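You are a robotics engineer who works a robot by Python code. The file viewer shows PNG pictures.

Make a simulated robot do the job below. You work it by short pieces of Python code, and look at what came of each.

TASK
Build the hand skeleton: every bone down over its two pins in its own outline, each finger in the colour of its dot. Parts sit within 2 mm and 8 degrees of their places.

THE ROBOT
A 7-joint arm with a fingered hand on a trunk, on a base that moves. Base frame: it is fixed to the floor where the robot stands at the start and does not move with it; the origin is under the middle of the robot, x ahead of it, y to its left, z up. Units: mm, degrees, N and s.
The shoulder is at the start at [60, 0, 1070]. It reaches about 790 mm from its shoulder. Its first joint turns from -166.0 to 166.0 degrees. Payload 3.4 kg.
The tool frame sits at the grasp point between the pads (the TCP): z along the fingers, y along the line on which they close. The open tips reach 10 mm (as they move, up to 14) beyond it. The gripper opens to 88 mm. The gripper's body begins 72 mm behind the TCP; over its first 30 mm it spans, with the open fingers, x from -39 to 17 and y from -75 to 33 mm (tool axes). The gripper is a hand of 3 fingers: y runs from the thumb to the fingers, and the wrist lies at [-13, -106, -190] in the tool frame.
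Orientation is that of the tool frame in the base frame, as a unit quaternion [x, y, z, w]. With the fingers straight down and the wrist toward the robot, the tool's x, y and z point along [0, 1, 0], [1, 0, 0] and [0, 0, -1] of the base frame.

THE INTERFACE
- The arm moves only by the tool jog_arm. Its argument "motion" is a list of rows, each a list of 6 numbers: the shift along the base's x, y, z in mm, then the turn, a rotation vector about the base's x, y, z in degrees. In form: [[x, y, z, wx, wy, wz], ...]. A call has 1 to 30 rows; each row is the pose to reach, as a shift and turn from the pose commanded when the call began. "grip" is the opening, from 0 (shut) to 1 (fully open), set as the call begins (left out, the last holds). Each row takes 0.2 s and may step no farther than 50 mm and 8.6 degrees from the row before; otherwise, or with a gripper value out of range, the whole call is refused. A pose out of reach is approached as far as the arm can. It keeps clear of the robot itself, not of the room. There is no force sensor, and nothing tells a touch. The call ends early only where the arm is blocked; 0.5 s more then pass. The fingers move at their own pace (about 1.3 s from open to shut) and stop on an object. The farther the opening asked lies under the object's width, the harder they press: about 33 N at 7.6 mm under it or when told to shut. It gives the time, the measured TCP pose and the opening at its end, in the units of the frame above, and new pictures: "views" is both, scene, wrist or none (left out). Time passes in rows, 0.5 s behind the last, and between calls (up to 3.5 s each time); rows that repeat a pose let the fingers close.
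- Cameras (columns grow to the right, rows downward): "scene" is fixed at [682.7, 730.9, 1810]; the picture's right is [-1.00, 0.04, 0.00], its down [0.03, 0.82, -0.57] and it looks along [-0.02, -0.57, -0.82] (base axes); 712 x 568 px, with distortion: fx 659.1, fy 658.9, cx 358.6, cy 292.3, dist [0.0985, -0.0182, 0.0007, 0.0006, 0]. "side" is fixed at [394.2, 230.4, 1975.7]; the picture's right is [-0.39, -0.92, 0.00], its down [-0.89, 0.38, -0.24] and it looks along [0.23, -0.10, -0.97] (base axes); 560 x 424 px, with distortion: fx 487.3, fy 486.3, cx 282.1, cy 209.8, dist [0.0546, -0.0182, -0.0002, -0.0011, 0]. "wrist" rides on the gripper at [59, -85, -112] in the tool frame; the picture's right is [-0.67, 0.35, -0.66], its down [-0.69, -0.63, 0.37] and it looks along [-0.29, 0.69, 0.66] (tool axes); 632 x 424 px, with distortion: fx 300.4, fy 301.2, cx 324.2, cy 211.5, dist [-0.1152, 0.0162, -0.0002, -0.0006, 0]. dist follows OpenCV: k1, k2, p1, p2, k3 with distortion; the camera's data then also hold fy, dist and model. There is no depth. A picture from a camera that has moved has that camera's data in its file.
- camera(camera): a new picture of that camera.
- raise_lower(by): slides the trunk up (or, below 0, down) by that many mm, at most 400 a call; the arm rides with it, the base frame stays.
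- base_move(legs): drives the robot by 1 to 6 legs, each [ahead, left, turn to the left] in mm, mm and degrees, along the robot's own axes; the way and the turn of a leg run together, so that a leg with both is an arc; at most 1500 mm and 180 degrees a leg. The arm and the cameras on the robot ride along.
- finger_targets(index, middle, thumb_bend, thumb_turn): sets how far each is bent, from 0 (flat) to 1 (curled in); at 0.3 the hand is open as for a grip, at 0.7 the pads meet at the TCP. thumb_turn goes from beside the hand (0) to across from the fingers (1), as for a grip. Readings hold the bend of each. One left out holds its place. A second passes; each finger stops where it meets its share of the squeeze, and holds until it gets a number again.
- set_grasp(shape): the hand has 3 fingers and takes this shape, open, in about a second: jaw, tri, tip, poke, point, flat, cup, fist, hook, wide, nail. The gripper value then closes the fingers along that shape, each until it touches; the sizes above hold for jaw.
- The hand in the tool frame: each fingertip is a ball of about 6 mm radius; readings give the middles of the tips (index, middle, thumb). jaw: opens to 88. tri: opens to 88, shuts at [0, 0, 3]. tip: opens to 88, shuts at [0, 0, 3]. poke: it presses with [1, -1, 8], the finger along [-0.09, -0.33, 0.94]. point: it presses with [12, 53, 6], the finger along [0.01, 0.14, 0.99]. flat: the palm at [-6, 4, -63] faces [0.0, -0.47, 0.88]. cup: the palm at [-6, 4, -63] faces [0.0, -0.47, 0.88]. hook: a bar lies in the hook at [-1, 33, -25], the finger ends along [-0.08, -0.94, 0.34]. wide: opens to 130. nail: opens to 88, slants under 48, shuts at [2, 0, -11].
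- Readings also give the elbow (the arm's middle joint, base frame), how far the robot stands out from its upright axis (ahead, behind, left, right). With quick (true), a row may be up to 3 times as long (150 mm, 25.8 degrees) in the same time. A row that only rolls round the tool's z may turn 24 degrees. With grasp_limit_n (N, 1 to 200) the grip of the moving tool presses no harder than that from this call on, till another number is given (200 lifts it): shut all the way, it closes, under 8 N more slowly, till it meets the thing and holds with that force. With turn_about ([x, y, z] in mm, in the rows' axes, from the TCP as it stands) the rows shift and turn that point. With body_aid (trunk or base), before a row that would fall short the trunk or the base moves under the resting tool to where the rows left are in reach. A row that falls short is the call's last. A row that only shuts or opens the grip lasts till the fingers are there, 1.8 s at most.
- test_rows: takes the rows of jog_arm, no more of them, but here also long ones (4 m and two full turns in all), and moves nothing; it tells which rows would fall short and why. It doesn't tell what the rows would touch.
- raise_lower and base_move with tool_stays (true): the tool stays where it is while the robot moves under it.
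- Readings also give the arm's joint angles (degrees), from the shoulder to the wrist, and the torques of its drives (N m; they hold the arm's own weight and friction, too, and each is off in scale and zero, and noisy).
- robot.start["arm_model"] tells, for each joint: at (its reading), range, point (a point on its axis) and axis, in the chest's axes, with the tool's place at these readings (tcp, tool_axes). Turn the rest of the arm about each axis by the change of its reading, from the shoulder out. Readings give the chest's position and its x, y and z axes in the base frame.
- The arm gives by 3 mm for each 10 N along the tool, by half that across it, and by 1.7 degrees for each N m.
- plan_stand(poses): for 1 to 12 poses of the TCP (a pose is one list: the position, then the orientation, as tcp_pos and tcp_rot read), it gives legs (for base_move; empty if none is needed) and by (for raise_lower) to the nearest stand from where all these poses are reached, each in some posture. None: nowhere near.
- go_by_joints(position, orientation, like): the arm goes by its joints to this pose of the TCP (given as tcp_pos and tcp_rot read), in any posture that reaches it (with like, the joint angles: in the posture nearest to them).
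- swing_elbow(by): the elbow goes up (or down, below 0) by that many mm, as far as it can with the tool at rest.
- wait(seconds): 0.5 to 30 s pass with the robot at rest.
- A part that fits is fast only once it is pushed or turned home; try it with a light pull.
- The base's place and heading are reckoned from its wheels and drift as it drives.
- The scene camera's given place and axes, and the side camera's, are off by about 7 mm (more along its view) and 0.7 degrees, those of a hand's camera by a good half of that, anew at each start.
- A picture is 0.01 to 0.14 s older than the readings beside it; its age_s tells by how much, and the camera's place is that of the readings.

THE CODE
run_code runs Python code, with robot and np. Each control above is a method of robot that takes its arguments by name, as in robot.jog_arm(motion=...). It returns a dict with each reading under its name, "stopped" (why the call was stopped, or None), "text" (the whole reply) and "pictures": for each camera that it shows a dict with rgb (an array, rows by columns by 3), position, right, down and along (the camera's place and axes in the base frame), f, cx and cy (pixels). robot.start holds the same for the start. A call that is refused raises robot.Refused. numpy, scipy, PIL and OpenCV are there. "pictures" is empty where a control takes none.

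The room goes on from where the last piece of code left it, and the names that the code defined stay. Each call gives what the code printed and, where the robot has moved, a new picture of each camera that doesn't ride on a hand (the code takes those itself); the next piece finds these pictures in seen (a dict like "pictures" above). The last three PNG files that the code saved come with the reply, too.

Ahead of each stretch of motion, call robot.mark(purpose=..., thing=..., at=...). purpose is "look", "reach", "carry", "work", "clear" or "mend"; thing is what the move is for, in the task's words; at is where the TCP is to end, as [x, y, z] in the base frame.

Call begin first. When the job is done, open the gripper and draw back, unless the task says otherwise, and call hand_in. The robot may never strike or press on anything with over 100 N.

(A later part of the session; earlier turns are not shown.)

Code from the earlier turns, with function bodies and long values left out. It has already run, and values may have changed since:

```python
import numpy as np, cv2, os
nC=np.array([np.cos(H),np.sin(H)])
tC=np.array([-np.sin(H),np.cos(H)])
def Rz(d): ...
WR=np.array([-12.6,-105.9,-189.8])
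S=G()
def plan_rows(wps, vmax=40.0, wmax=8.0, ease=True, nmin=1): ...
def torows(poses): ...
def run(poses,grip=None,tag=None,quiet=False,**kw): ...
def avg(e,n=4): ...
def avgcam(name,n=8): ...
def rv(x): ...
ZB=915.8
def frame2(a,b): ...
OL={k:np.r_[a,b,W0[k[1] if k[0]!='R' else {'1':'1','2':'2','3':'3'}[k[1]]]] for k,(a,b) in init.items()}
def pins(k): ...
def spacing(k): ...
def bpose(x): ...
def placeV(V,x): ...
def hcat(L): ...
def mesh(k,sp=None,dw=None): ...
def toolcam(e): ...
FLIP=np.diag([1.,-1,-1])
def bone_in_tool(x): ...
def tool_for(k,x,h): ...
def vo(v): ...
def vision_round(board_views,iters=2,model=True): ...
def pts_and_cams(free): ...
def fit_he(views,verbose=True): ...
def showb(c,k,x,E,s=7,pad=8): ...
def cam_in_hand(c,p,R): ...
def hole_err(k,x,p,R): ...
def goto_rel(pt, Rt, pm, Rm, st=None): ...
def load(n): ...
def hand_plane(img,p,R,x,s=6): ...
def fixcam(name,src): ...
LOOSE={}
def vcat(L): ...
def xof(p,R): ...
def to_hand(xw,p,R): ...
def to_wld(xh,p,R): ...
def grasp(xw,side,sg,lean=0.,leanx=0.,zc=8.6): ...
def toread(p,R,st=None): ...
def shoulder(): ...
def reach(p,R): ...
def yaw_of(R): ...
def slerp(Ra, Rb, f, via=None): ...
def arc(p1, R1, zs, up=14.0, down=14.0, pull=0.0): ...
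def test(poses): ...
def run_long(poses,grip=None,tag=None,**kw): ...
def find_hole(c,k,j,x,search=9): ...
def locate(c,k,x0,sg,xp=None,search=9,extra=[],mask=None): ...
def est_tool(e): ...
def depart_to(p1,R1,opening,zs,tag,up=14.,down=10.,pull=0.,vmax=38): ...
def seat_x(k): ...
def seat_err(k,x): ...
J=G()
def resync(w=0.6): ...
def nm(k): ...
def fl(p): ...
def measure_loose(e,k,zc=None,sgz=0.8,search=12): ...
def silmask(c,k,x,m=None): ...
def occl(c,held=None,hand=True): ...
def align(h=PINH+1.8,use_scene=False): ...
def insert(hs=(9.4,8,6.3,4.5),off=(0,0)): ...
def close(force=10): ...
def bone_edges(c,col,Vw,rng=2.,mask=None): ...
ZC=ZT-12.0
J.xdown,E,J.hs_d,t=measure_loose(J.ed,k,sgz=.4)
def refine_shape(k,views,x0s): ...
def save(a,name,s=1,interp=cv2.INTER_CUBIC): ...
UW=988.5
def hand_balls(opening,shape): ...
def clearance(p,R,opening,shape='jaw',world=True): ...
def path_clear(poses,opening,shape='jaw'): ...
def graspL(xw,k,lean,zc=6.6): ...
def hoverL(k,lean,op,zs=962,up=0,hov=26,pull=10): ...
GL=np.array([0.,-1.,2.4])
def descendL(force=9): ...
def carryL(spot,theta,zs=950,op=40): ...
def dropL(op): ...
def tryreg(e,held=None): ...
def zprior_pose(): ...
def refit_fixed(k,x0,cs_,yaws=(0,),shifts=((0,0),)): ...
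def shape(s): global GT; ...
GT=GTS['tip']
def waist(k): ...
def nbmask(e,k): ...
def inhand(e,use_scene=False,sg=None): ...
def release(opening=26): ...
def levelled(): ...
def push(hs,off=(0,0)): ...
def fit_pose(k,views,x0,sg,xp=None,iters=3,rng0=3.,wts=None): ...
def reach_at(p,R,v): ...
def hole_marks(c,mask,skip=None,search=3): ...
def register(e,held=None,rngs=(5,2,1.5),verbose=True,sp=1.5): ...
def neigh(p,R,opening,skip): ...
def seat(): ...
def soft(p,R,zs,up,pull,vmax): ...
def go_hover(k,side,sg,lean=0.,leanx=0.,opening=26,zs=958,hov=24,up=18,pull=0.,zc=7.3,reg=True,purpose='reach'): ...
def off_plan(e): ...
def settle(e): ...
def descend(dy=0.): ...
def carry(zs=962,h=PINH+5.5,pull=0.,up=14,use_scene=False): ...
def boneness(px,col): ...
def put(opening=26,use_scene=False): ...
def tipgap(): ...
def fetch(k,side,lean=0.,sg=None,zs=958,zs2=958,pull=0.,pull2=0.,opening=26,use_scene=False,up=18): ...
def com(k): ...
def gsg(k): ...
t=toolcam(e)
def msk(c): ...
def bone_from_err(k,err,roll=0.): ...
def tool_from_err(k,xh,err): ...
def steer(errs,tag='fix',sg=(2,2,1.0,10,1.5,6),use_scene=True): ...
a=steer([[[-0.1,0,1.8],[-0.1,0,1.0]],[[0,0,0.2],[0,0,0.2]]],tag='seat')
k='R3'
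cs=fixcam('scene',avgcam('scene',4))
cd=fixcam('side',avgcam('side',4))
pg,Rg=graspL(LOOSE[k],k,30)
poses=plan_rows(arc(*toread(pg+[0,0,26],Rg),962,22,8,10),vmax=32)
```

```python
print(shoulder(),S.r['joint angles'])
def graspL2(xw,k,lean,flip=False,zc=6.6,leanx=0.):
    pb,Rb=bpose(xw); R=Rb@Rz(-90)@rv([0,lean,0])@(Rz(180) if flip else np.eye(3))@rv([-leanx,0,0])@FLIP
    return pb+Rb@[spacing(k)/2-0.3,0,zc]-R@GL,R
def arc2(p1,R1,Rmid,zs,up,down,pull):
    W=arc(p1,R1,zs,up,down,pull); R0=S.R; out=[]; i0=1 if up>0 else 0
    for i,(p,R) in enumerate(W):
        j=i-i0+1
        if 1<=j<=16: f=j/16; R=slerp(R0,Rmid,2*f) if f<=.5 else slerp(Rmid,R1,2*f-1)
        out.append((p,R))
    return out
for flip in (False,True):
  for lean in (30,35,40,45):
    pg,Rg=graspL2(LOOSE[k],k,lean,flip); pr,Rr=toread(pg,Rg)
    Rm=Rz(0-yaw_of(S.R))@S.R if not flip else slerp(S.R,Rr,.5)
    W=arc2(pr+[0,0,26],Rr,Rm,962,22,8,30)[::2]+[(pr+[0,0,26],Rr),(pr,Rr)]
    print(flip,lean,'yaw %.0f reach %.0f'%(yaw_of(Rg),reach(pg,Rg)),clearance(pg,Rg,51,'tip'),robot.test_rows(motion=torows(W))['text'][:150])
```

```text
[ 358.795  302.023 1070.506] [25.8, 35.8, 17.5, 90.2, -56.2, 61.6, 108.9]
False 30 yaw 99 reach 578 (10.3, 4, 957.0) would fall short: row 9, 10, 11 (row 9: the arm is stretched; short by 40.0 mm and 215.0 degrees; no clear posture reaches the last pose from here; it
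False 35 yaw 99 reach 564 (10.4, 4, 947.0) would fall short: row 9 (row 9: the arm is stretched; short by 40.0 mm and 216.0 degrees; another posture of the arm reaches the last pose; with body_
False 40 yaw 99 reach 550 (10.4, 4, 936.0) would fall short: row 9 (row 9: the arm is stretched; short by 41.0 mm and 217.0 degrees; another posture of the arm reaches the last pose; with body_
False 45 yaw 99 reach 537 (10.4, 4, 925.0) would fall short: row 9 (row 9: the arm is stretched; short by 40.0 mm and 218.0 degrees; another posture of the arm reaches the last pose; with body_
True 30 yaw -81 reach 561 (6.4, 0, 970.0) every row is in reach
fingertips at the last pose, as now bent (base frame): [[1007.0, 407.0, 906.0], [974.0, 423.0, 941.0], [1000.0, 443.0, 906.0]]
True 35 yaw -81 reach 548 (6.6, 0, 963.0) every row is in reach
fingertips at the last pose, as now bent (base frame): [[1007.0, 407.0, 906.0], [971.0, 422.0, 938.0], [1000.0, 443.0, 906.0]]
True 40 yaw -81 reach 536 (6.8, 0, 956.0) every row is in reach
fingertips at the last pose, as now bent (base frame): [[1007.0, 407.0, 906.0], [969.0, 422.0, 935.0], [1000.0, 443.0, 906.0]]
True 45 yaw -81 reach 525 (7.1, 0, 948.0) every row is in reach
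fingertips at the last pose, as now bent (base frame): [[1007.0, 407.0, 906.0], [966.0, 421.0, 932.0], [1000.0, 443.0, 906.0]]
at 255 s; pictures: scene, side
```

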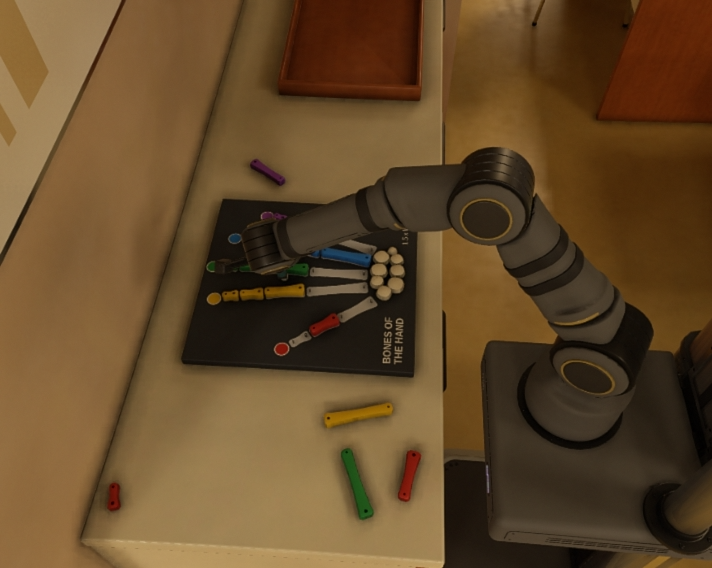

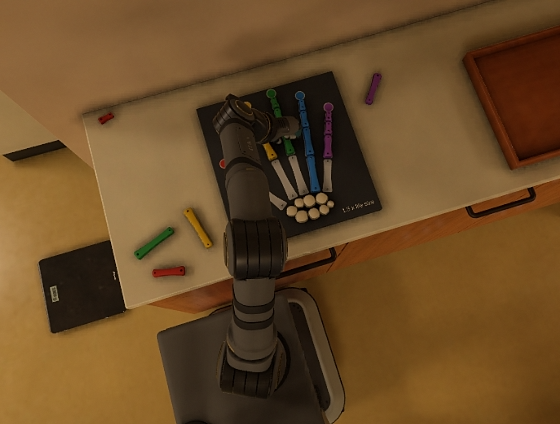

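```python
def graspL(xw,k,lean,zc=6.6): return graspL2(xw,k,lean,True,zc)
lean=37; op=46
pg,Rg=graspL(LOOSE[k],k,lean); B=hand_balls(op+4,'tip'); C=B[:,:3]@Rg.T+pg
print('wall',(UW-(C[:,:2]@nC+B[:,3])).round(0)); print('low',(C[:,2]-B[:,3]-ZC).round(0))
J.k,J.lean=k,lean; resync(0.3)
poses=plan_rows(arc(*toread(pg+[0,0,26],Rg),960,22,8,25),vmax=34); pc_=path_clear(poses,op+4,'tip'); print(len(poses),pc_,[round(p[2]) for p,R in poses])
assert test(poses) and pc_[0]>4
robot.mark(purpose='reach',thing=nm(k),at=fl(pg))
run(poses[:3],quiet=True); e=run_long(poses[3:],grip=op/88,tag='hovL'+k); avg(e,3); J.eh=e; print(S.r['fingertips'])
tryreg(e)
J.xhov,E,J.hs_h,t=measure_loose(e,k,sgz=.5); save(hcat([showb(t,k,J.xhov,E,5,30),e['cam']['rgb']]),'a.png')
```

```text
wall [  7.  10.  19.  38.  26.  35.  48.  56.  57.  79. 103.  74. 119.  46.  32.  36.]
low [  3.  10.  27.  56.  -0.  11.  34.  47.  40.  44.  58.  60.  97. 118.  12.  10.]
15 (6.8, 0, 986.0) [943, 955, 959, 960, 960, 960, 960, 960, 960, 960, 960, 959, 954, 945, 935]
t 259.9 tcp [1004.   424.   934.2] err [ 2.587 -0.634 -0.766] rot [-0.07  0.27 -0.01] open 45.3 q [-17.5, 62.3, 20.9, 52.0, -75.1, 62.3, 147.1] trunk [-544.0, 46.0]
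[[0.4, 29.8, 2.9], [-7.8, -3.2, -40.8], [0.2, -29.0, 1.5]]
 reg 142 hovLR3 n 0 holes 0 rms 0.00 -read [0. 0. 0.] [0. 0. 0.] sg [1.5 1.5 0.8]
 no reg AssertionError()
 loose R3 in hand [-19.36  14.23 -26.47 -89.76 -36.78  -0.02] d [ 0.19  1.47 -0.13  0.27  0.   -0.01] holes [1] n 85 cost 11.7
Traceback (most recent call last):
  File "code111", line 11, in <module>
    J.xhov,E,J.hs_h,t=measure_loose(e,k,sgz=.5); save(hcat([showb(t,k,J.xhov,E,5,30),e['cam']['rgb']]),'a.png')
                                                                                     ~^^^^^^^
KeyError: 'cam'
at 260 s; pictures: scene, side
```

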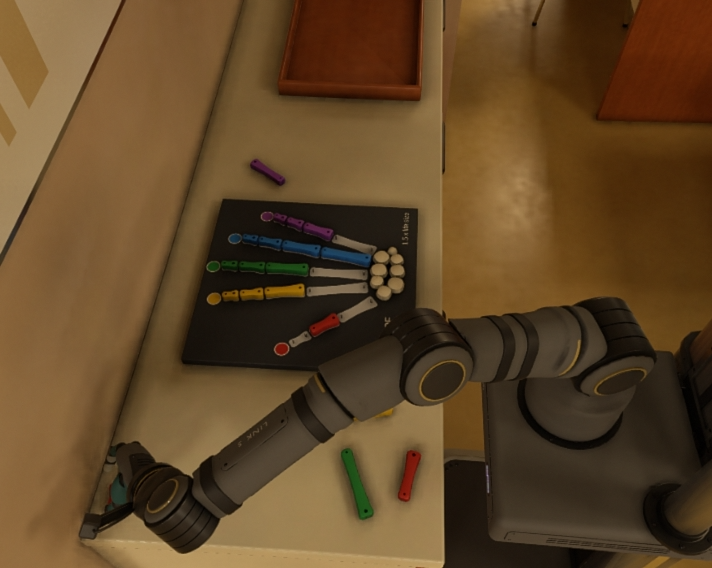

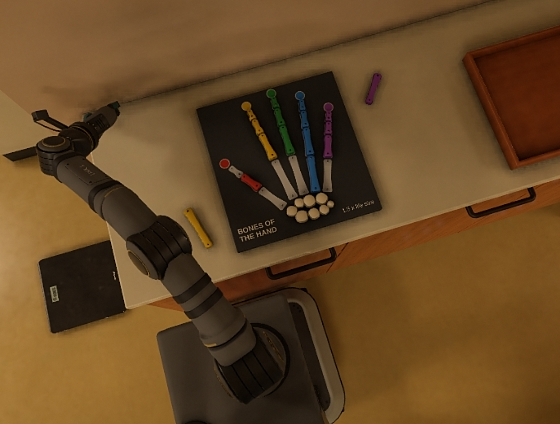

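```python
print(J.eh.keys()); t=toolcam(J.eh)
save(hcat([showb(t,k,J.xhov,E,5,30),t['rgb']]),'a.png')
cs=fixcam('scene',avgcam('scene',6)); cd=fixcam('side',avgcam('side',6))
im=cs['rgb'][190:370,190:420]; im2=cd['rgb'][70:240,200:370]
save(hcat([cv2.resize(np.clip(im*1.5,0,255).astype(np.uint8),None,fx=4.5,fy=4.5,interpolation=cv2.INTER_CUBIC),cv2.resize(np.clip(im2*1.7,0,255).astype(np.uint8),None,fx=4.7,fy=4.7,interpolation=cv2.INTER_CUBIC)]),'b.png')
```

```text
dict_keys(['position', 'right', 'down', 'along', 'f', 'cx', 'cy', 'fy', 'dist', 'model', 'age_s', 'rgb', 'st', 'tag', 'stand', 'i', 'img', 'cmd'])
at 260 s; pictures: a.png, b.png
```

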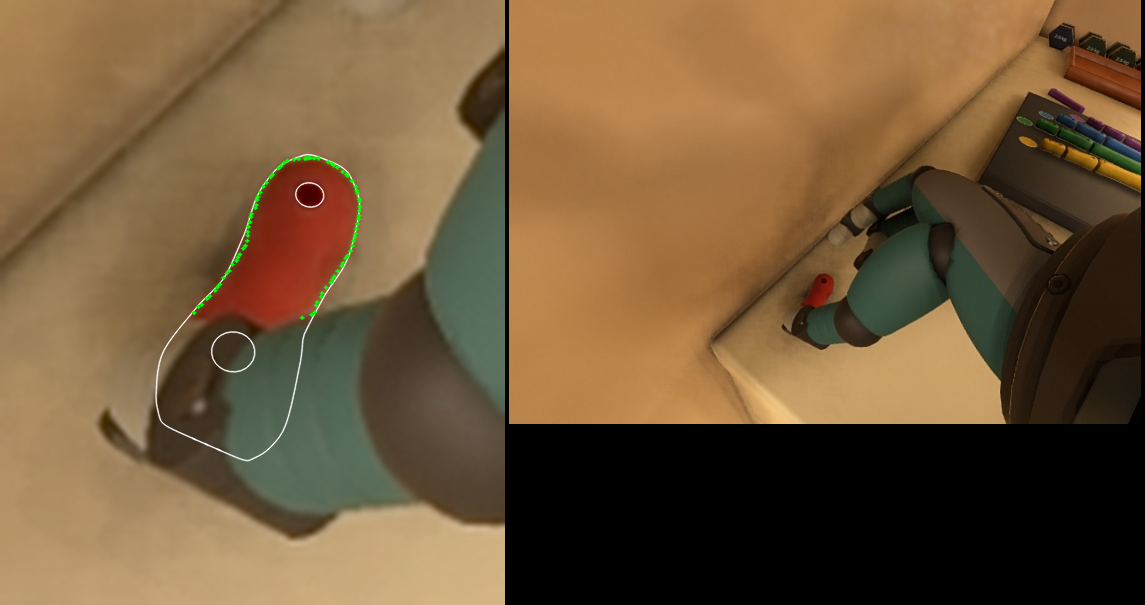

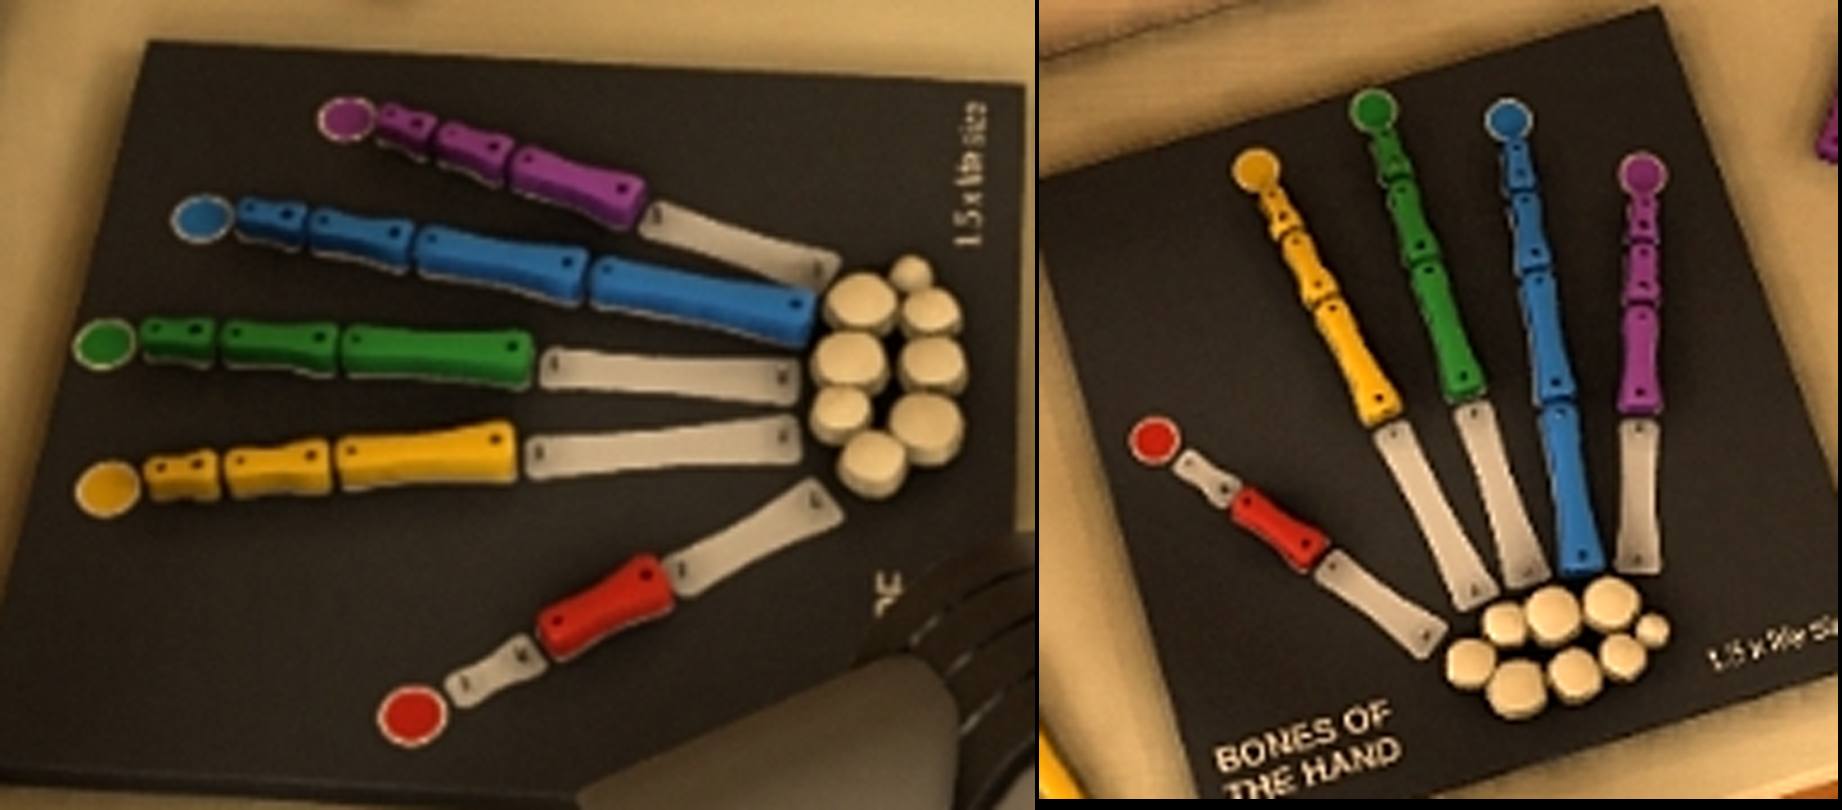

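```python
save(descendL(),'a.png')
```

```text
t 261.2 tcp [1002.2  425.4  910.6] err [ 2.234 -1.299 -0.082] rot [-0.11 -0.13 -0.08] open 45.3 q [-18.5, 64.2, 19.4, 53.3, -76.4, 60.6, 150.9] trunk [-544.0, 46.0]
 reg 143 downLR3 n 0 holes 0 rms 0.00 -read [0. 0. 0.] [0. 0. 0.] sg [1.5 1.5 0.8]
no reg 
 loose R3 in hand [ -3.99  10.3   -9.11 -90.19 -37.24  -0.  ] d [ 0.36 -0.25 -0.67 -0.01  0.01 -0.04] holes [0, 1] n 172 cost 35.4
centre in hand [-0.399 -0.636 -4.328]
 grip 30.7 [[0.4, 20.0, 2.9], [-6.6, -2.9, -45.2], [0.3, -23.3, 1.5]] [ -3.97  11.83  -9.34 -90.25 -37.18   0.04] [ 0.02  1.53 -0.24 -0.06  0.05  0.04]
at 263 s; pictures: scene, side, a.png
```

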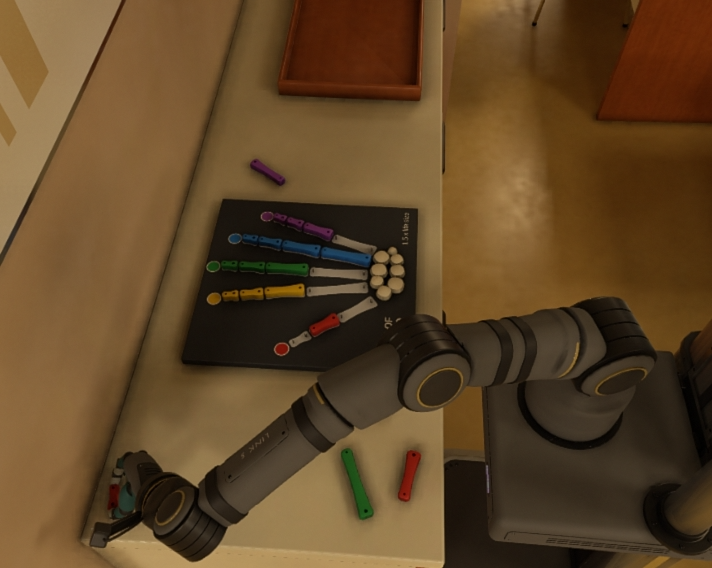

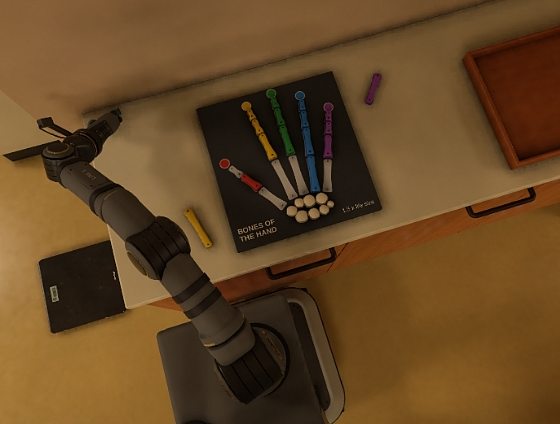

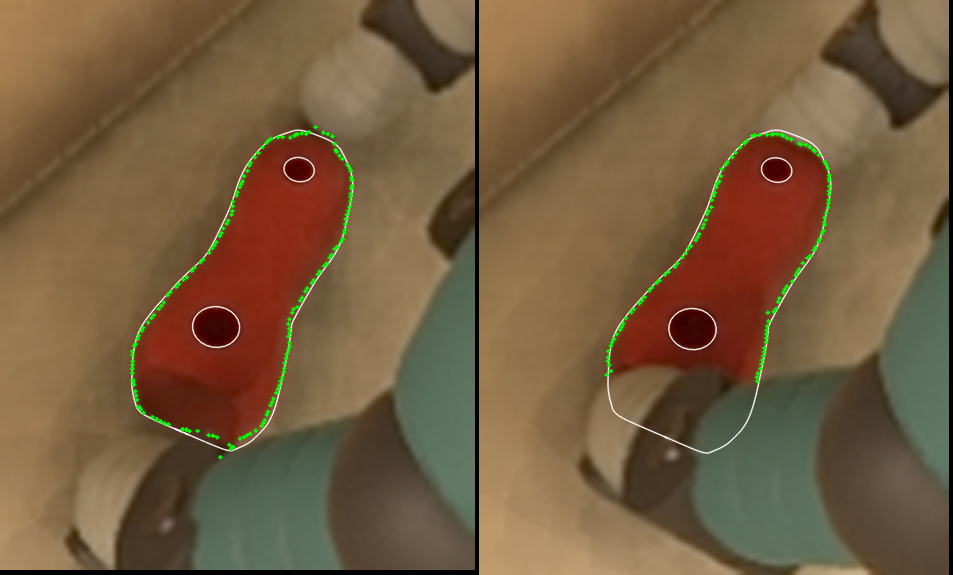

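```python
save(carryL((852,188),15,zs=950),'a.png')
```

```text
yaw 15.15218359694308 reach 497.7272512929533
(9.6, 0, 978.0)
t 266.8 tcp [846.4 186.1 930. ] err [-1.187 -0.786 -1.836] rot [-0.25  0.18 -0.05] open 30.7 q [43.1, 51.4, 25.2, 74.7, -143.6, -59.4, 124.7] trunk [-544.0, 46.0]
 reg 145 overLR3 n 106 holes 2 rms 0.21 -read [ 0.1   0.52 -0.14] [-0.03  0.04 -0.02] sg [0.04 0.08 0.15]
 held [ -3.53  12.26  -8.54 -90.39 -37.25   1.2 ] [ 0.47  1.96  0.57 -0.2  -0.02  1.2 ] 30.7 [0, 1]
 world [837.06 184.19 919.84  15.55  -0.26   1.35] lowest 3.5
at 267 s; pictures: scene, side, a.png
```

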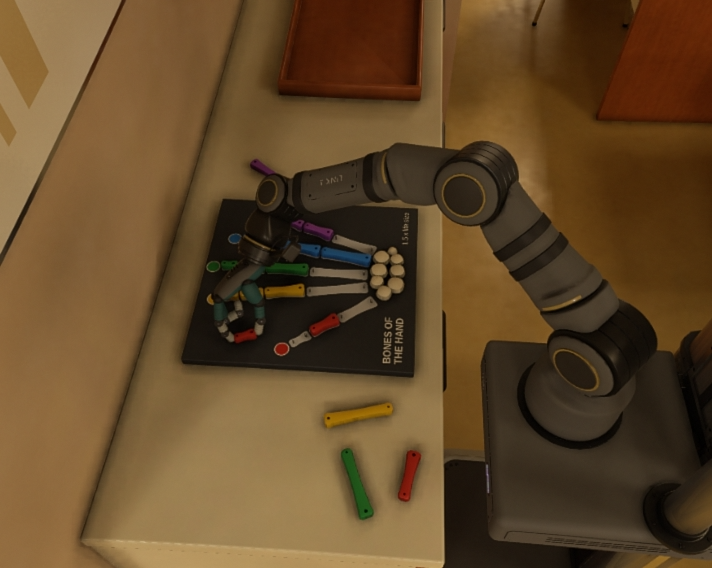

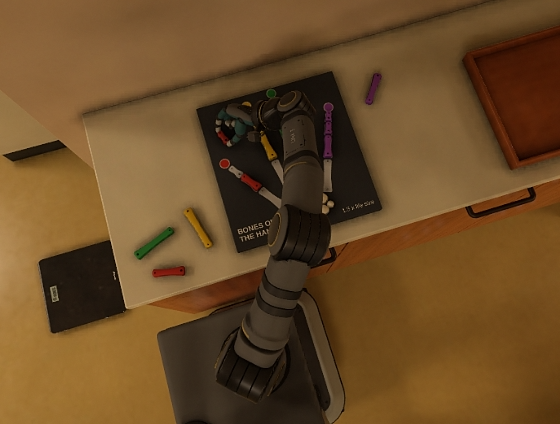

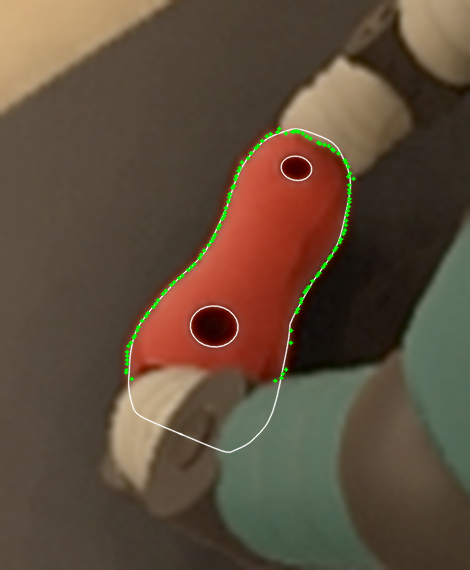

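```python
save(dropL(44),'a.png')
for side,lean in(('A',0),('A',10),('B',0),('B',10)):
    pg,Rg=grasp(LOOSE[k],side,waist(k),lean,0,7.3); xh=to_hand(LOOSE[k],pg,Rg); pt,Rt=tool_for(k,xh,0)
    poses=soft(*toread(pg+[0,0,24],Rg),952,20,0,38)
    print(side,lean,'yaw %.0f reach %.0f'%(yaw_of(Rg),reach(pg,Rg)),'place %.0f %.0f'%(yaw_of(Rt),reach(pt,Rt)),len(poses),robot.test_rows(motion=torows(poses+[toread(pg,Rg),toread(pt+[0,0,20],Rt),toread(pt,Rt)]))['text'][:300])
print(robot.start['arm_model'])
```

```text
t 268.9 tcp [846.  186.1 927.3] err [-1.587 -0.786 -0.977] rot [-0.23  0.21 -0.11] open 42.4 q [43.0, 51.6, 25.2, 74.9, -143.5, -59.0, 124.4] trunk [-544.0, 46.0]
 reg 146 relLR3 n 102 holes 2 rms 0.19 -read [-0.36  0.78 -0.15] [-0.01  0.03  0.03] sg [0.04 0.11 0.21]
 lies at [837.45 185.38 915.8   15.39   0.     0.  ] [0, 1] 134 cost 25.5
A 0 yaw -75 reach 446 place -60 340 16 would fall short: row 11, 12, 13, 14, 15, 16, 17, 18, 19 (row 11: joint 7 at its end (1 is at the shoulder); short by 1.0 mm and 7.0 degrees; another posture of the arm reaches the last pose; with body_aid the robot looks for a place from which the rows are in reach)
fingertips at the last pose, as 
A 10 yaw -75 reach 414 place -60 313 16 would fall short: row 11, 12, 13, 14, 15, 16, 17, 18, 19 (row 11: joint 7 at its end (1 is at the shoulder); short by 0.0 mm and 4.0 degrees; another posture of the arm reaches the last pose; with body_aid the robot looks for a place from which the rows are in reach)
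fingertips at the last pose, as 
B 0 yaw 105 reach 568 place 120 505 16 every row is in reach
fingertips at the last pose, as now bent (base frame): [[744.0, 217.0, 922.0], [766.0, 195.0, 965.0], [773.0, 170.0, 922.0]]
B 10 yaw 105 reach 542 place 120 486 17 every row is in reach
fingertips at the last pose, as now bent (base frame): [[745.0, 217.0, 922.0], [759.0, 191.0, 966.0], [773.0, 170.0, 922.0]]
{'at': [19.28, -18.81, -13.66, 113.29, 18.5, 54.65, -40.1], 'range': [[-164.0, 164.0], [-84.0, 118.0], [-147.0, 147.0], [2.0, 147.0], [-164.0, 164.0], [-115.0, 115.0], [-172.0, 172.0]], 'point': [[60.6, -0.3, -153.2], [60.8, -0.4, 0.3], [37.0, 7.9, 74.3], [8.8, 9.2, 257.6], [94.0, -46.9, 282.9], [272.7, -157.9, 264.5], [314.8, -157.9, 208.5]], 'axis': [[-0.0007, 0.0004, -1.0], [0.3301, 0.9439, 0.0001], [-0.3037, 0.1061, 0.9469], [0.5319, 0.8434, 0.0761], [0.8462, -0.5257, -0.0873], [0.515, 0.7646, 0.3874], [0.6013, -0.0002, -0.799]], 'slides': [False, False, False, False, False, False, False], 'tcp': [378.5, -145.3, 74.6], 'tool_axes': [[0.0005, 1.0, 0.0002], [1.0, -0.0005, -0.0006], [-0.0006, 0.0002, -1.0]]}
at 269 s; pictures: scene, side, a.png
```

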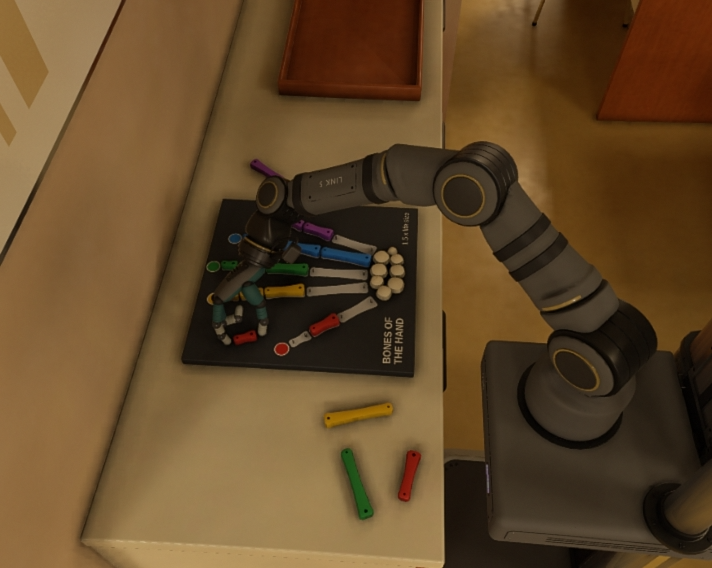

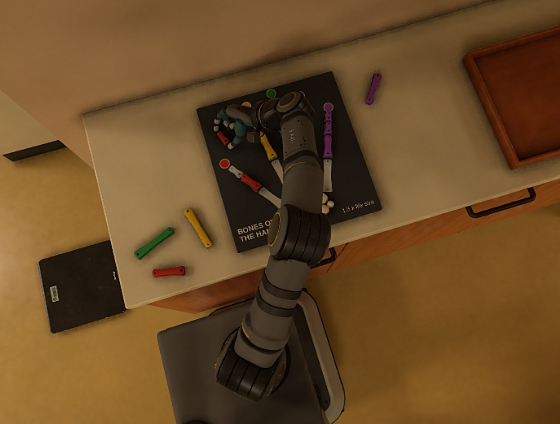

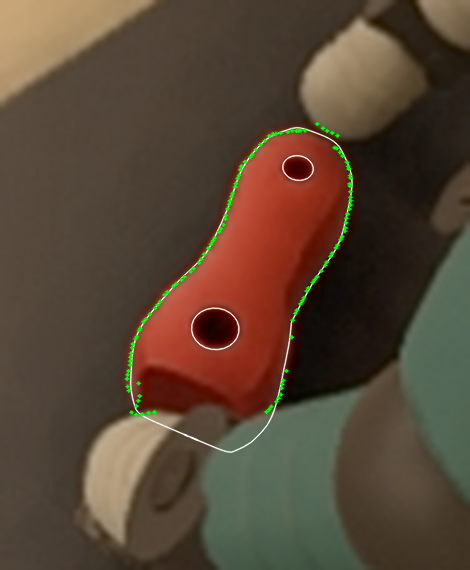

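```python
pg,Rg=grasp(LOOSE[k],'A',waist(k),0,0,7.3); xh=to_hand(LOOSE[k],pg,Rg); pt,Rt=tool_for(k,xh,0)
pr,Rr=toread(pg+[0,0,24],Rg)
def via(Rm,pm): return plan_rows([(S.p+[0,0,20],S.R),(pm,Rm),(pr+[0,0,6],Rr)],vmax=38)+[(pr+[0,0,2.5],Rr),(pr,Rr)]
for yw in (-30,-45,-60,-75):
  for keepl in (1.0,0.8,0.6,0.4):
    R0=S.R; Rflat=grasp(LOOSE[k],'A',0,0,0,7.3)[1]; Rflat=Rz(90)@toread(pg,Rflat)[1]
    Rm=Rz(yw)@slerp(Rflat,R0,keepl); W=via(Rm,np.r_[S.p[:2],958])
    tx=robot.test_rows(motion=torows(W+[toread(pg,Rg),toread(pt+[0,0,20],Rt),toread(pt,Rt)]))['text']; print(yw,keepl,len(W),tx[:110].split('\n')[0])
```

```text
-30 1.0 16 would fall short: row 11, 12, 13, 14, 15, 16, 17, 18, 19 (row 11: joint 7 at its end (1 is at the shoulder); s
-30 0.8 16 would fall short: row 11, 12, 13, 14, 15, 16, 17, 18, 19 (row 11: joint 7 at its end (1 is at the shoulder); s
-30 0.6 16 would fall short: row 11, 12, 13, 14, 15, 16, 17, 18, 19 (row 11: joint 7 at its end (1 is at the shoulder); s
-30 0.4 16 would fall short: row 11, 12, 13, 14, 15, 16, 17, 18, 19 (row 11: joint 7 at its end (1 is at the shoulder); s
-45 1.0 17 would fall short: row 12, 13, 14, 15, 16, 17, 18, 19, 20 (row 12: joint 7 at its end (1 is at the shoulder); s
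-45 0.8 16 would fall short: row 11, 12, 13, 14, 15, 16, 17, 18, 19 (row 11: joint 7 at its end (1 is at the shoulder); s
-45 0.6 16 would fall short: row 11, 12, 13, 14, 15, 16, 17, 18, 19 (row 11: joint 7 at its end (1 is at the shoulder); s
-45 0.4 16 would fall short: row 11, 12, 13, 14, 15, 16, 17, 18, 19 (row 11: joint 7 at its end (1 is at the shoulder); s
-60 1.0 17 every row is in reach
-60 0.8 17 would fall short: row 12, 13, 14, 15, 16, 17, 18, 19, 20 (row 12: joint 7 at its end (1 is at the shoulder); s
-60 0.6 16 would fall short: row 11, 12, 13, 14, 15, 16, 17, 18, 19 (row 11: joint 7 at its end (1 is at the shoulder); s
-60 0.4 16 would fall short: row 11, 12, 13, 14, 15, 16, 17, 18, 19 (row 11: joint 7 at its end (1 is at the shoulder); s
-75 1.0 18 every row is in reach
-75 0.8 18 every row is in reach
-75 0.6 17 would fall short: row 12, 13, 14, 15, 16, 17, 18, 19, 20 (row 12: joint 7 at its end (1 is at the shoulder); s
-75 0.4 16 would fall short: row 11, 12, 13, 14, 15, 16, 17, 18, 19 (row 11: joint 7 at its end (1 is at the shoulder); s
at 269 s; pictures: scene, side
```

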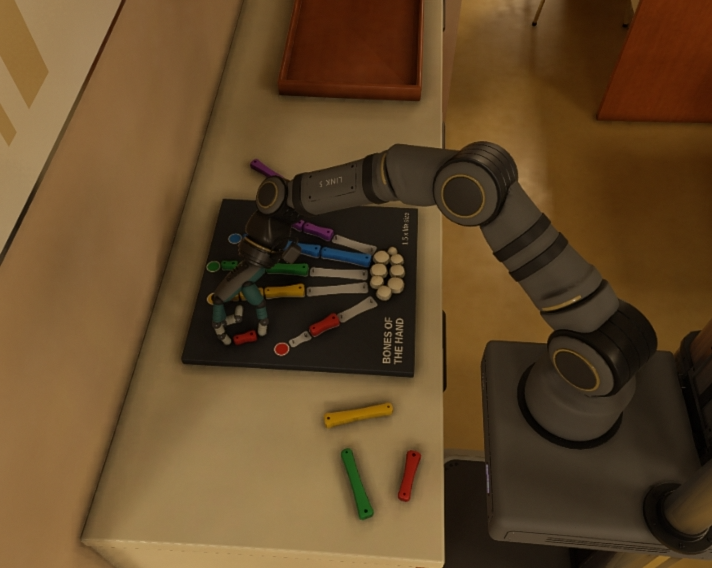

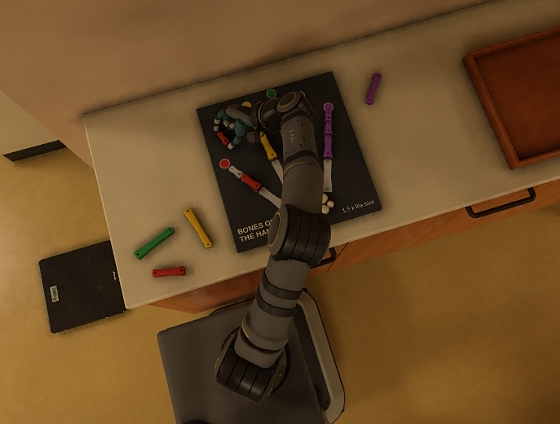

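```python
J.k,J.side,J.sg,J.lean,J.leanx,J.zc=k,'A',waist(k),0.,0.,7.3; J.xh0=to_hand(LOOSE[k],pg,Rg)
resync(0.3); Rm=Rz(-76)@S.R
W=plan_rows([(S.p+[0,0,24],S.R),(np.r_[S.p[:2],960],Rm),(pr+[0,0,6],Rr)],vmax=30)+[(pr+[0,0,2.5],Rr),(pr,Rr)]
print([round(p[2]) for p,R in W],path_clear(W,44,'tip')); assert test(W)
robot.mark(purpose='reach',thing=nm(k),at=fl(pg))
run(W[:3],quiet=True); e=run_long(W[3:],grip=25/88,tag='hov'+k); avg(e,3); J.eh=e; J.reg=True; tryreg(e)
J.xhov,E,J.hs_h,t=measure_loose(e,k,sgz=.5); save(showb(t,k,J.xhov,E,5,30),'a.png')
```

```text
[942, 953, 953, 954, 955, 956, 957, 957, 958, 959, 960, 959, 959, 958, 957, 956, 956, 953, 950] (107.9, 8, 993.0)
t 274.2 tcp [843.8 190.1 949.2] err [-0.648  1.381 -0.848] rot [-0.32 -0.16 -0.02] open 24.9 q [-46.9, 48.4, -61.9, 91.4, 9.4, 45.6, 64.4] trunk [-544.0, 46.0]
 reg 147 hovR3 n 475 holes 6 rms 0.13 -read [-0.7  -0.41 -0.61] [-0.04 -0.09  0.01] sg [0.07 0.05 0.09]
 loose R3 in hand [ -9.85  -0.4  -32.58   0.68   0.23   0.16] d [ 0.41 -0.16 -0.16  0.65 -0.09  0.03] holes [1] n 110 cost 11.0
at 274 s; pictures: scene, side, a.png
```

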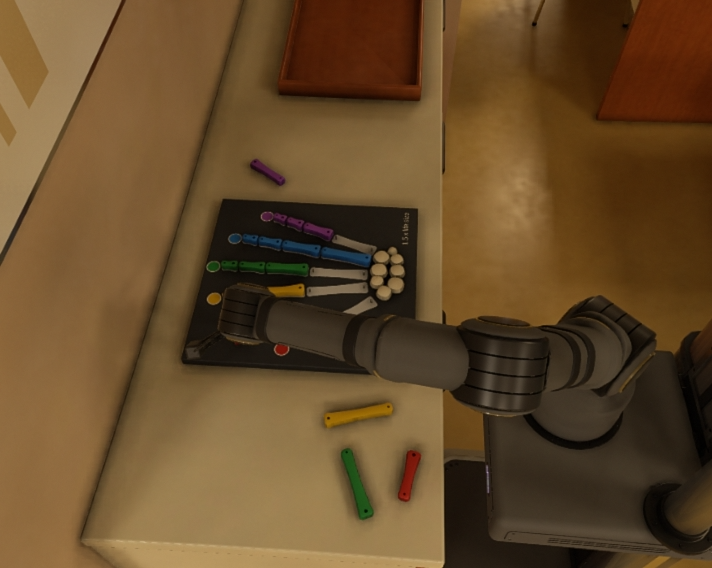

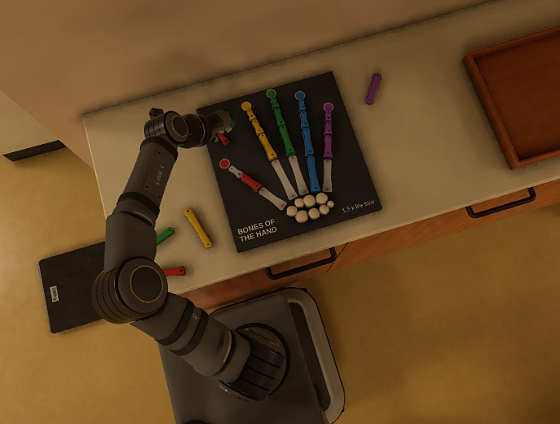

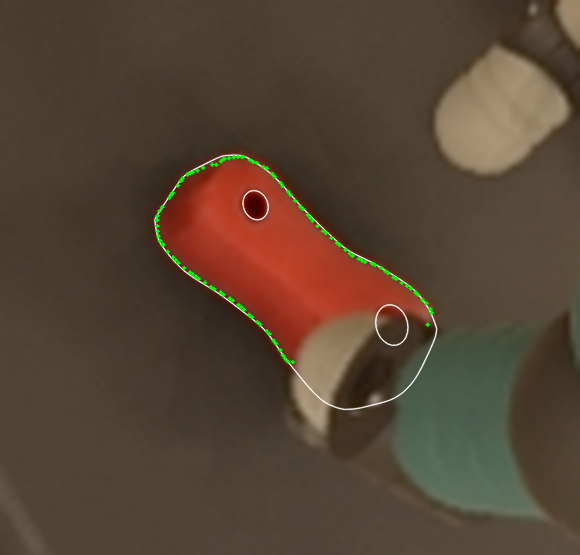

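```python
b=descend(); c_=close(9); save(hcat([b,c_]),'a.png'); assert tipgap()>15
d_=carry(zs=948,pull=0,up=12); save(hcat([b,c_,d_]),'a.png')
```

```text
reg 148 downR3 n 334 holes 4 rms 0.12 -read [-0.6  -0.67 -0.01] [-0.12  0.01  0.03] sg [0.06 0.05 0.08]
 loose R3 in hand [-11.55   1.44 -10.02  -0.04  -0.11  -0.13] d [ 0.51 -0.11 -0.1   0.76 -0.1   0.04] holes [1] n 112 cost 16.1
  bone off plan (world) [-0.42  0.34 -0.1 ]
 grip 10.1 [0.67, 0.95, 0.66, 1.0] [[0.9, 9.2, 3.3], [-6.8, -3.3, -42.4], [0.5, -9.5, 1.7]] 
  x [-10.75  -0.64  -9.99   2.32   0.43  -0.6 ] d [ 0.7  -2.5  -0.04  3.02  0.57 -0.47] [1] 93 cost 8.0
R3 place yaw -62 reach 345 (13.3, 'R2', 5)
t 279.4 tcp [758.8 194.2 938.9] err [-0.467  2.007 -1.124] rot [0.09 0.15 0.06] open 8.4 q [-64.8, 33.3, -72.1, 120.4, 0.3, 26.8, 57.8] trunk [-544.0, 46.0]
 reg 150 overR3 n 314 holes 9 rms 0.17 -read [ 0.18 -1.24 -0.69] [-0.05 -0.07  0.04] sg [0.04 0.07 0.12]
  held [-10.23  -0.69 -10.23   2.77   1.3   -2.13] [0.24 0.34 0.47 0.65 0.69 0.71] [90] cost 13.6 open 8.4 hole moved {1: [0.09, -0.45]}
  err [[0.66, 1.24, 11.34], [0.65, 1.46, 11.92]]
at 279 s; pictures: scene, side, a.png
```

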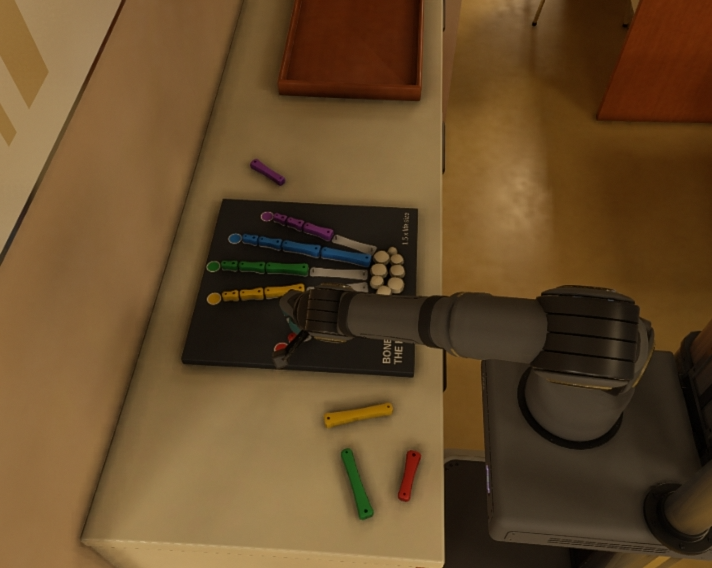

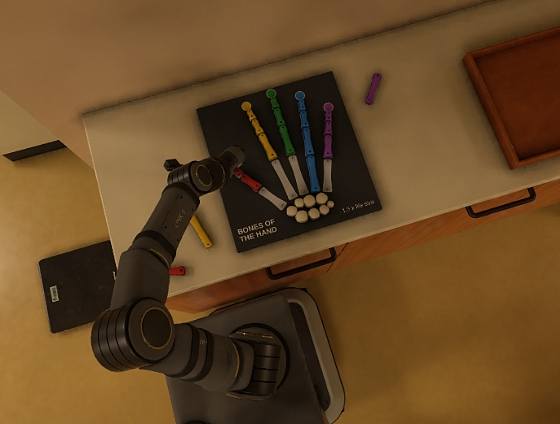

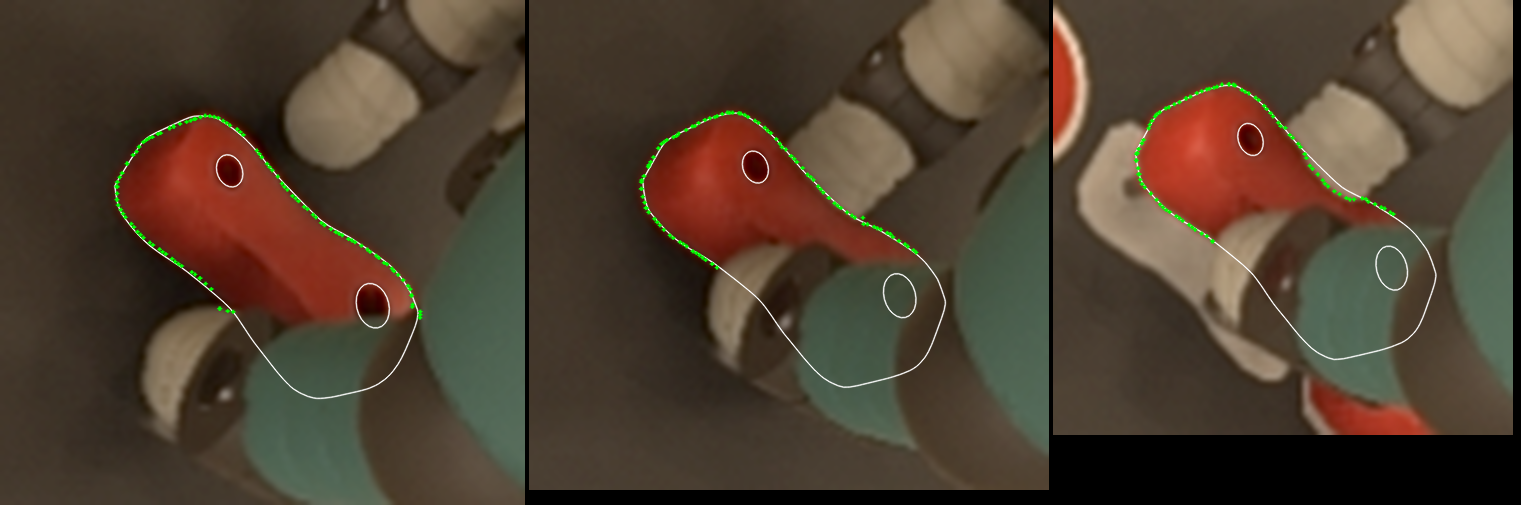

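```python
print(S.r['fingertips'],S.r['bend']); save(put(opening=25),'b.png')
```

```text
[[0.9, 7.0, 1.7], [-6.4, -2.6, -48.5], [0.1, -8.3, 2.0]] [0.7, 1.0, 0.67, 1.0]
 reg 151 alignR3 n 322 holes 8 rms 0.16 -read [ 0.39 -0.93 -0.53] [ 0.01 -0.02  0.08] sg [0.04 0.07 0.11]
  held [ -9.92  -0.41 -10.29   0.37   0.63  -2.25] [0.23 0.4  0.47 0.85 0.69 0.7 ] [84] cost 13.6 open 7.5 hole moved {1: [-0.09, -1.02]}
  err [[-0.59, -0.1, 10.08], [-0.6, -1.0, 10.24]]
 reg 152 insR3 n 326 holes 5 rms 0.15 -read [-0.76 -0.6  -0.26] [-0.04 -0.09  0.04] sg [0.05 0.08 0.12]
  tool would give [[-0.15, 0.38, 6.44], [-0.15, 0.39, 6.4]] torq [0.6, -5.61, -3.29, -3.84, -0.11, -0.41, 0.03]
  held [ -9.62  -0.28 -10.17  -2.19   1.48  -2.06] [0.23 0.54 0.47 1.31 0.73 0.69] [72] cost 10.4 open 6.7 hole moved {1: [0.52, -1.99]}
  err [[0.16, 0.5, 6.55], [0.13, -0.49, 6.44]]
 reg 153 pushR3 n 339 holes 5 rms 0.14 -read [-0.2  -0.4  -0.51] [-0.01 -0.05  0.05] sg [0.05 0.07 0.12]
  tool would give [[-0.03, -0.28, 3.93], [-0.03, -0.34, 3.93]] torq [0.84, -5.28, -2.91, -3.91, -0.04, -0.47, 0.03]
  held [-9.69  0.   -9.86 -2.91  1.39 -0.92] [0.36 0.73 0.89 1.29 0.87 0.74] [74] cost 9.7 open 6.7 hole moved {1: [-0.45, -0.07]}
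  err [[0.05, 0.11, 4.06], [0.05, -0.22, 4.18]]
 reg 154 seatR3 n 329 holes 5 rms 0.15 -read [-0.63 -0.29 -0.5 ] [ 0.01 -0.1   0.08] sg [0.06 0.08 0.12]
  held [ -9.26  -0.32 -10.33  -2.18   0.88  -2.79] [0.24 0.56 0.47 1.35 0.71 0.75] [75] cost 10.6 open 6.1 hole moved {1: [0.25, 0.0]}
  err [[-0.14, -0.41, 0.88], [-0.16, -0.46, 1.74]]
 reg 155 relR3 n 322 holes 4 rms 0.14 -read [ 0.14 -0.55 -0.74] [ 0.04 -0.1   0.09] sg [0.06 0.08 0.12]
  free fit [[0.46, 0.23, -0.3], [0.46, 0.52, -0.02]] [-0.6 -0.7] cost 7.3 121
  seated fit [[0.41, 0.53, -0.0], [0.41, 0.63, 0.0]] cost 9.5 122 [0, 1]
at 285 s; pictures: scene, side, b.png
```

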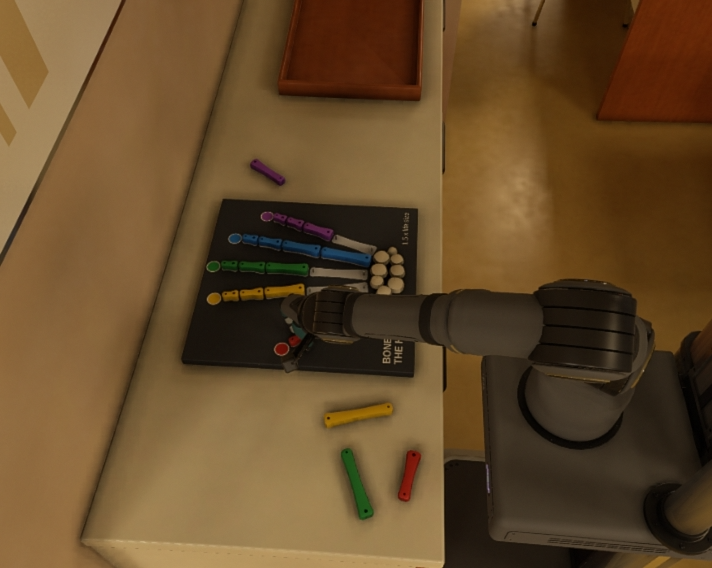

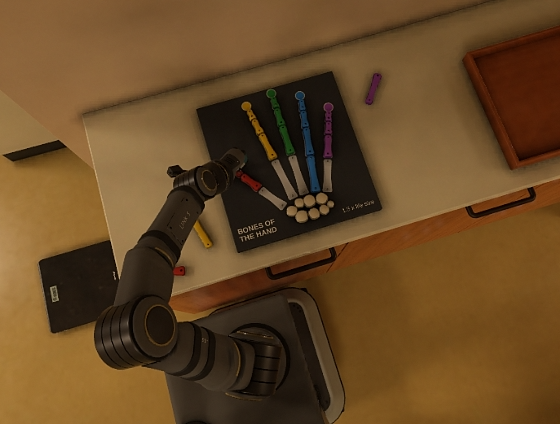

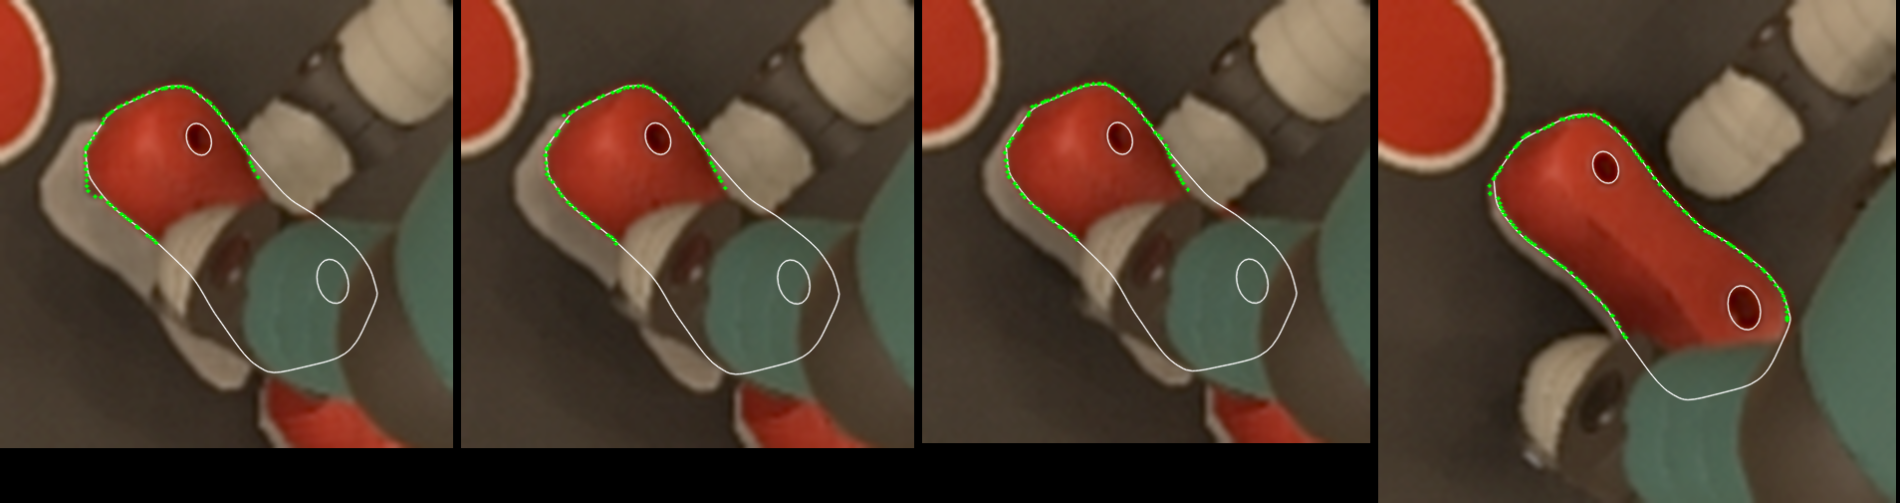

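```python
def reach_s(p,R,dv): p,R=toread(p,R); return float(np.linalg.norm(p+R@WR-shoulder()-np.r_[tC*dv,0]))
def room(k,p,R,op,others):
    B=hand_balls(op,'tip')[[0,1,2,4,5,-1,-2]]; C=B[:,:3]@R.T+p; out={}
    for j in others:
        V=placeV(mesh(j)[::2,::4].reshape(-1,3),seat_x(j)); d=np.linalg.norm(V[:,None]-C,axis=2).min(0)-B[:,3]; out[j]=(round(float(d.min()),1),int(d.argmin()))
    return out
NB={'G1':['B1','Y1'],'Y1':['G1','R1'],'R1':['Y1'],'P1':['B1']}
print(tC)
for j in('G1','Y1','R1','P1'):
  for side in'AB':
    pg,Rg=grasp(LOOSE[j],side,gsg(j),0,0,7.3); xh=to_hand(LOOSE[j],pg,Rg); pt,Rt=tool_for(j,xh,0)
    print(j,side,'pick yaw %.0f'%yaw_of(Rg),[round(reach_s(pg,Rg,dv)) for dv in(0,-150,-200,-250,-300)],'place yaw %.0f'%yaw_of(Rt),[round(reach_s(pt,Rt,dv)) for dv in(0,-150,-200,-250,-300)],room(j,pt,Rt,22,NB[j]))
```

```text
[0.098 0.995]
G1 A pick yaw -164 [443, 526, 560, 596, 634] place yaw -96 [368, 357, 368, 384, 406] {'B1': (0.4, 1), 'Y1': (3.1, 3)}
G1 B pick yaw 16 [233, 322, 361, 403, 446] place yaw 84 [491, 413, 396, 385, 380] {'B1': (3.1, 3), 'Y1': (-0.7, 1)}
Y1 A pick yaw 100 [353, 362, 378, 400, 427] place yaw -87 [342, 344, 359, 380, 406] {'G1': (0.3, 1), 'R1': (18.6, 4)}
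Y1 B pick yaw -80 [302, 395, 433, 473, 515] place yaw 93 [479, 412, 400, 394, 394] {'G1': (3.1, 3), 'R1': (14.9, 1)}
R1 A pick yaw -18 [190, 317, 363, 410, 458] place yaw -60 [263, 274, 294, 322, 354] {'Y1': (11.7, 1)}
R1 B pick yaw 162 [359, 433, 466, 502, 540] place yaw 120 [452, 405, 400, 402, 410] {'Y1': (11.5, 4)}
P1 A pick yaw 48 [711, 606, 575, 548, 524] place yaw -115 [401, 366, 367, 375, 389] {'B1': (1.8, 3)}
P1 B pick yaw -132 [669, 604, 589, 578, 572] place yaw 65 [493, 392, 366, 345, 331] {'B1': (-1.3, 1)}
at 285 s; pictures: none, as the robot has not moved
```

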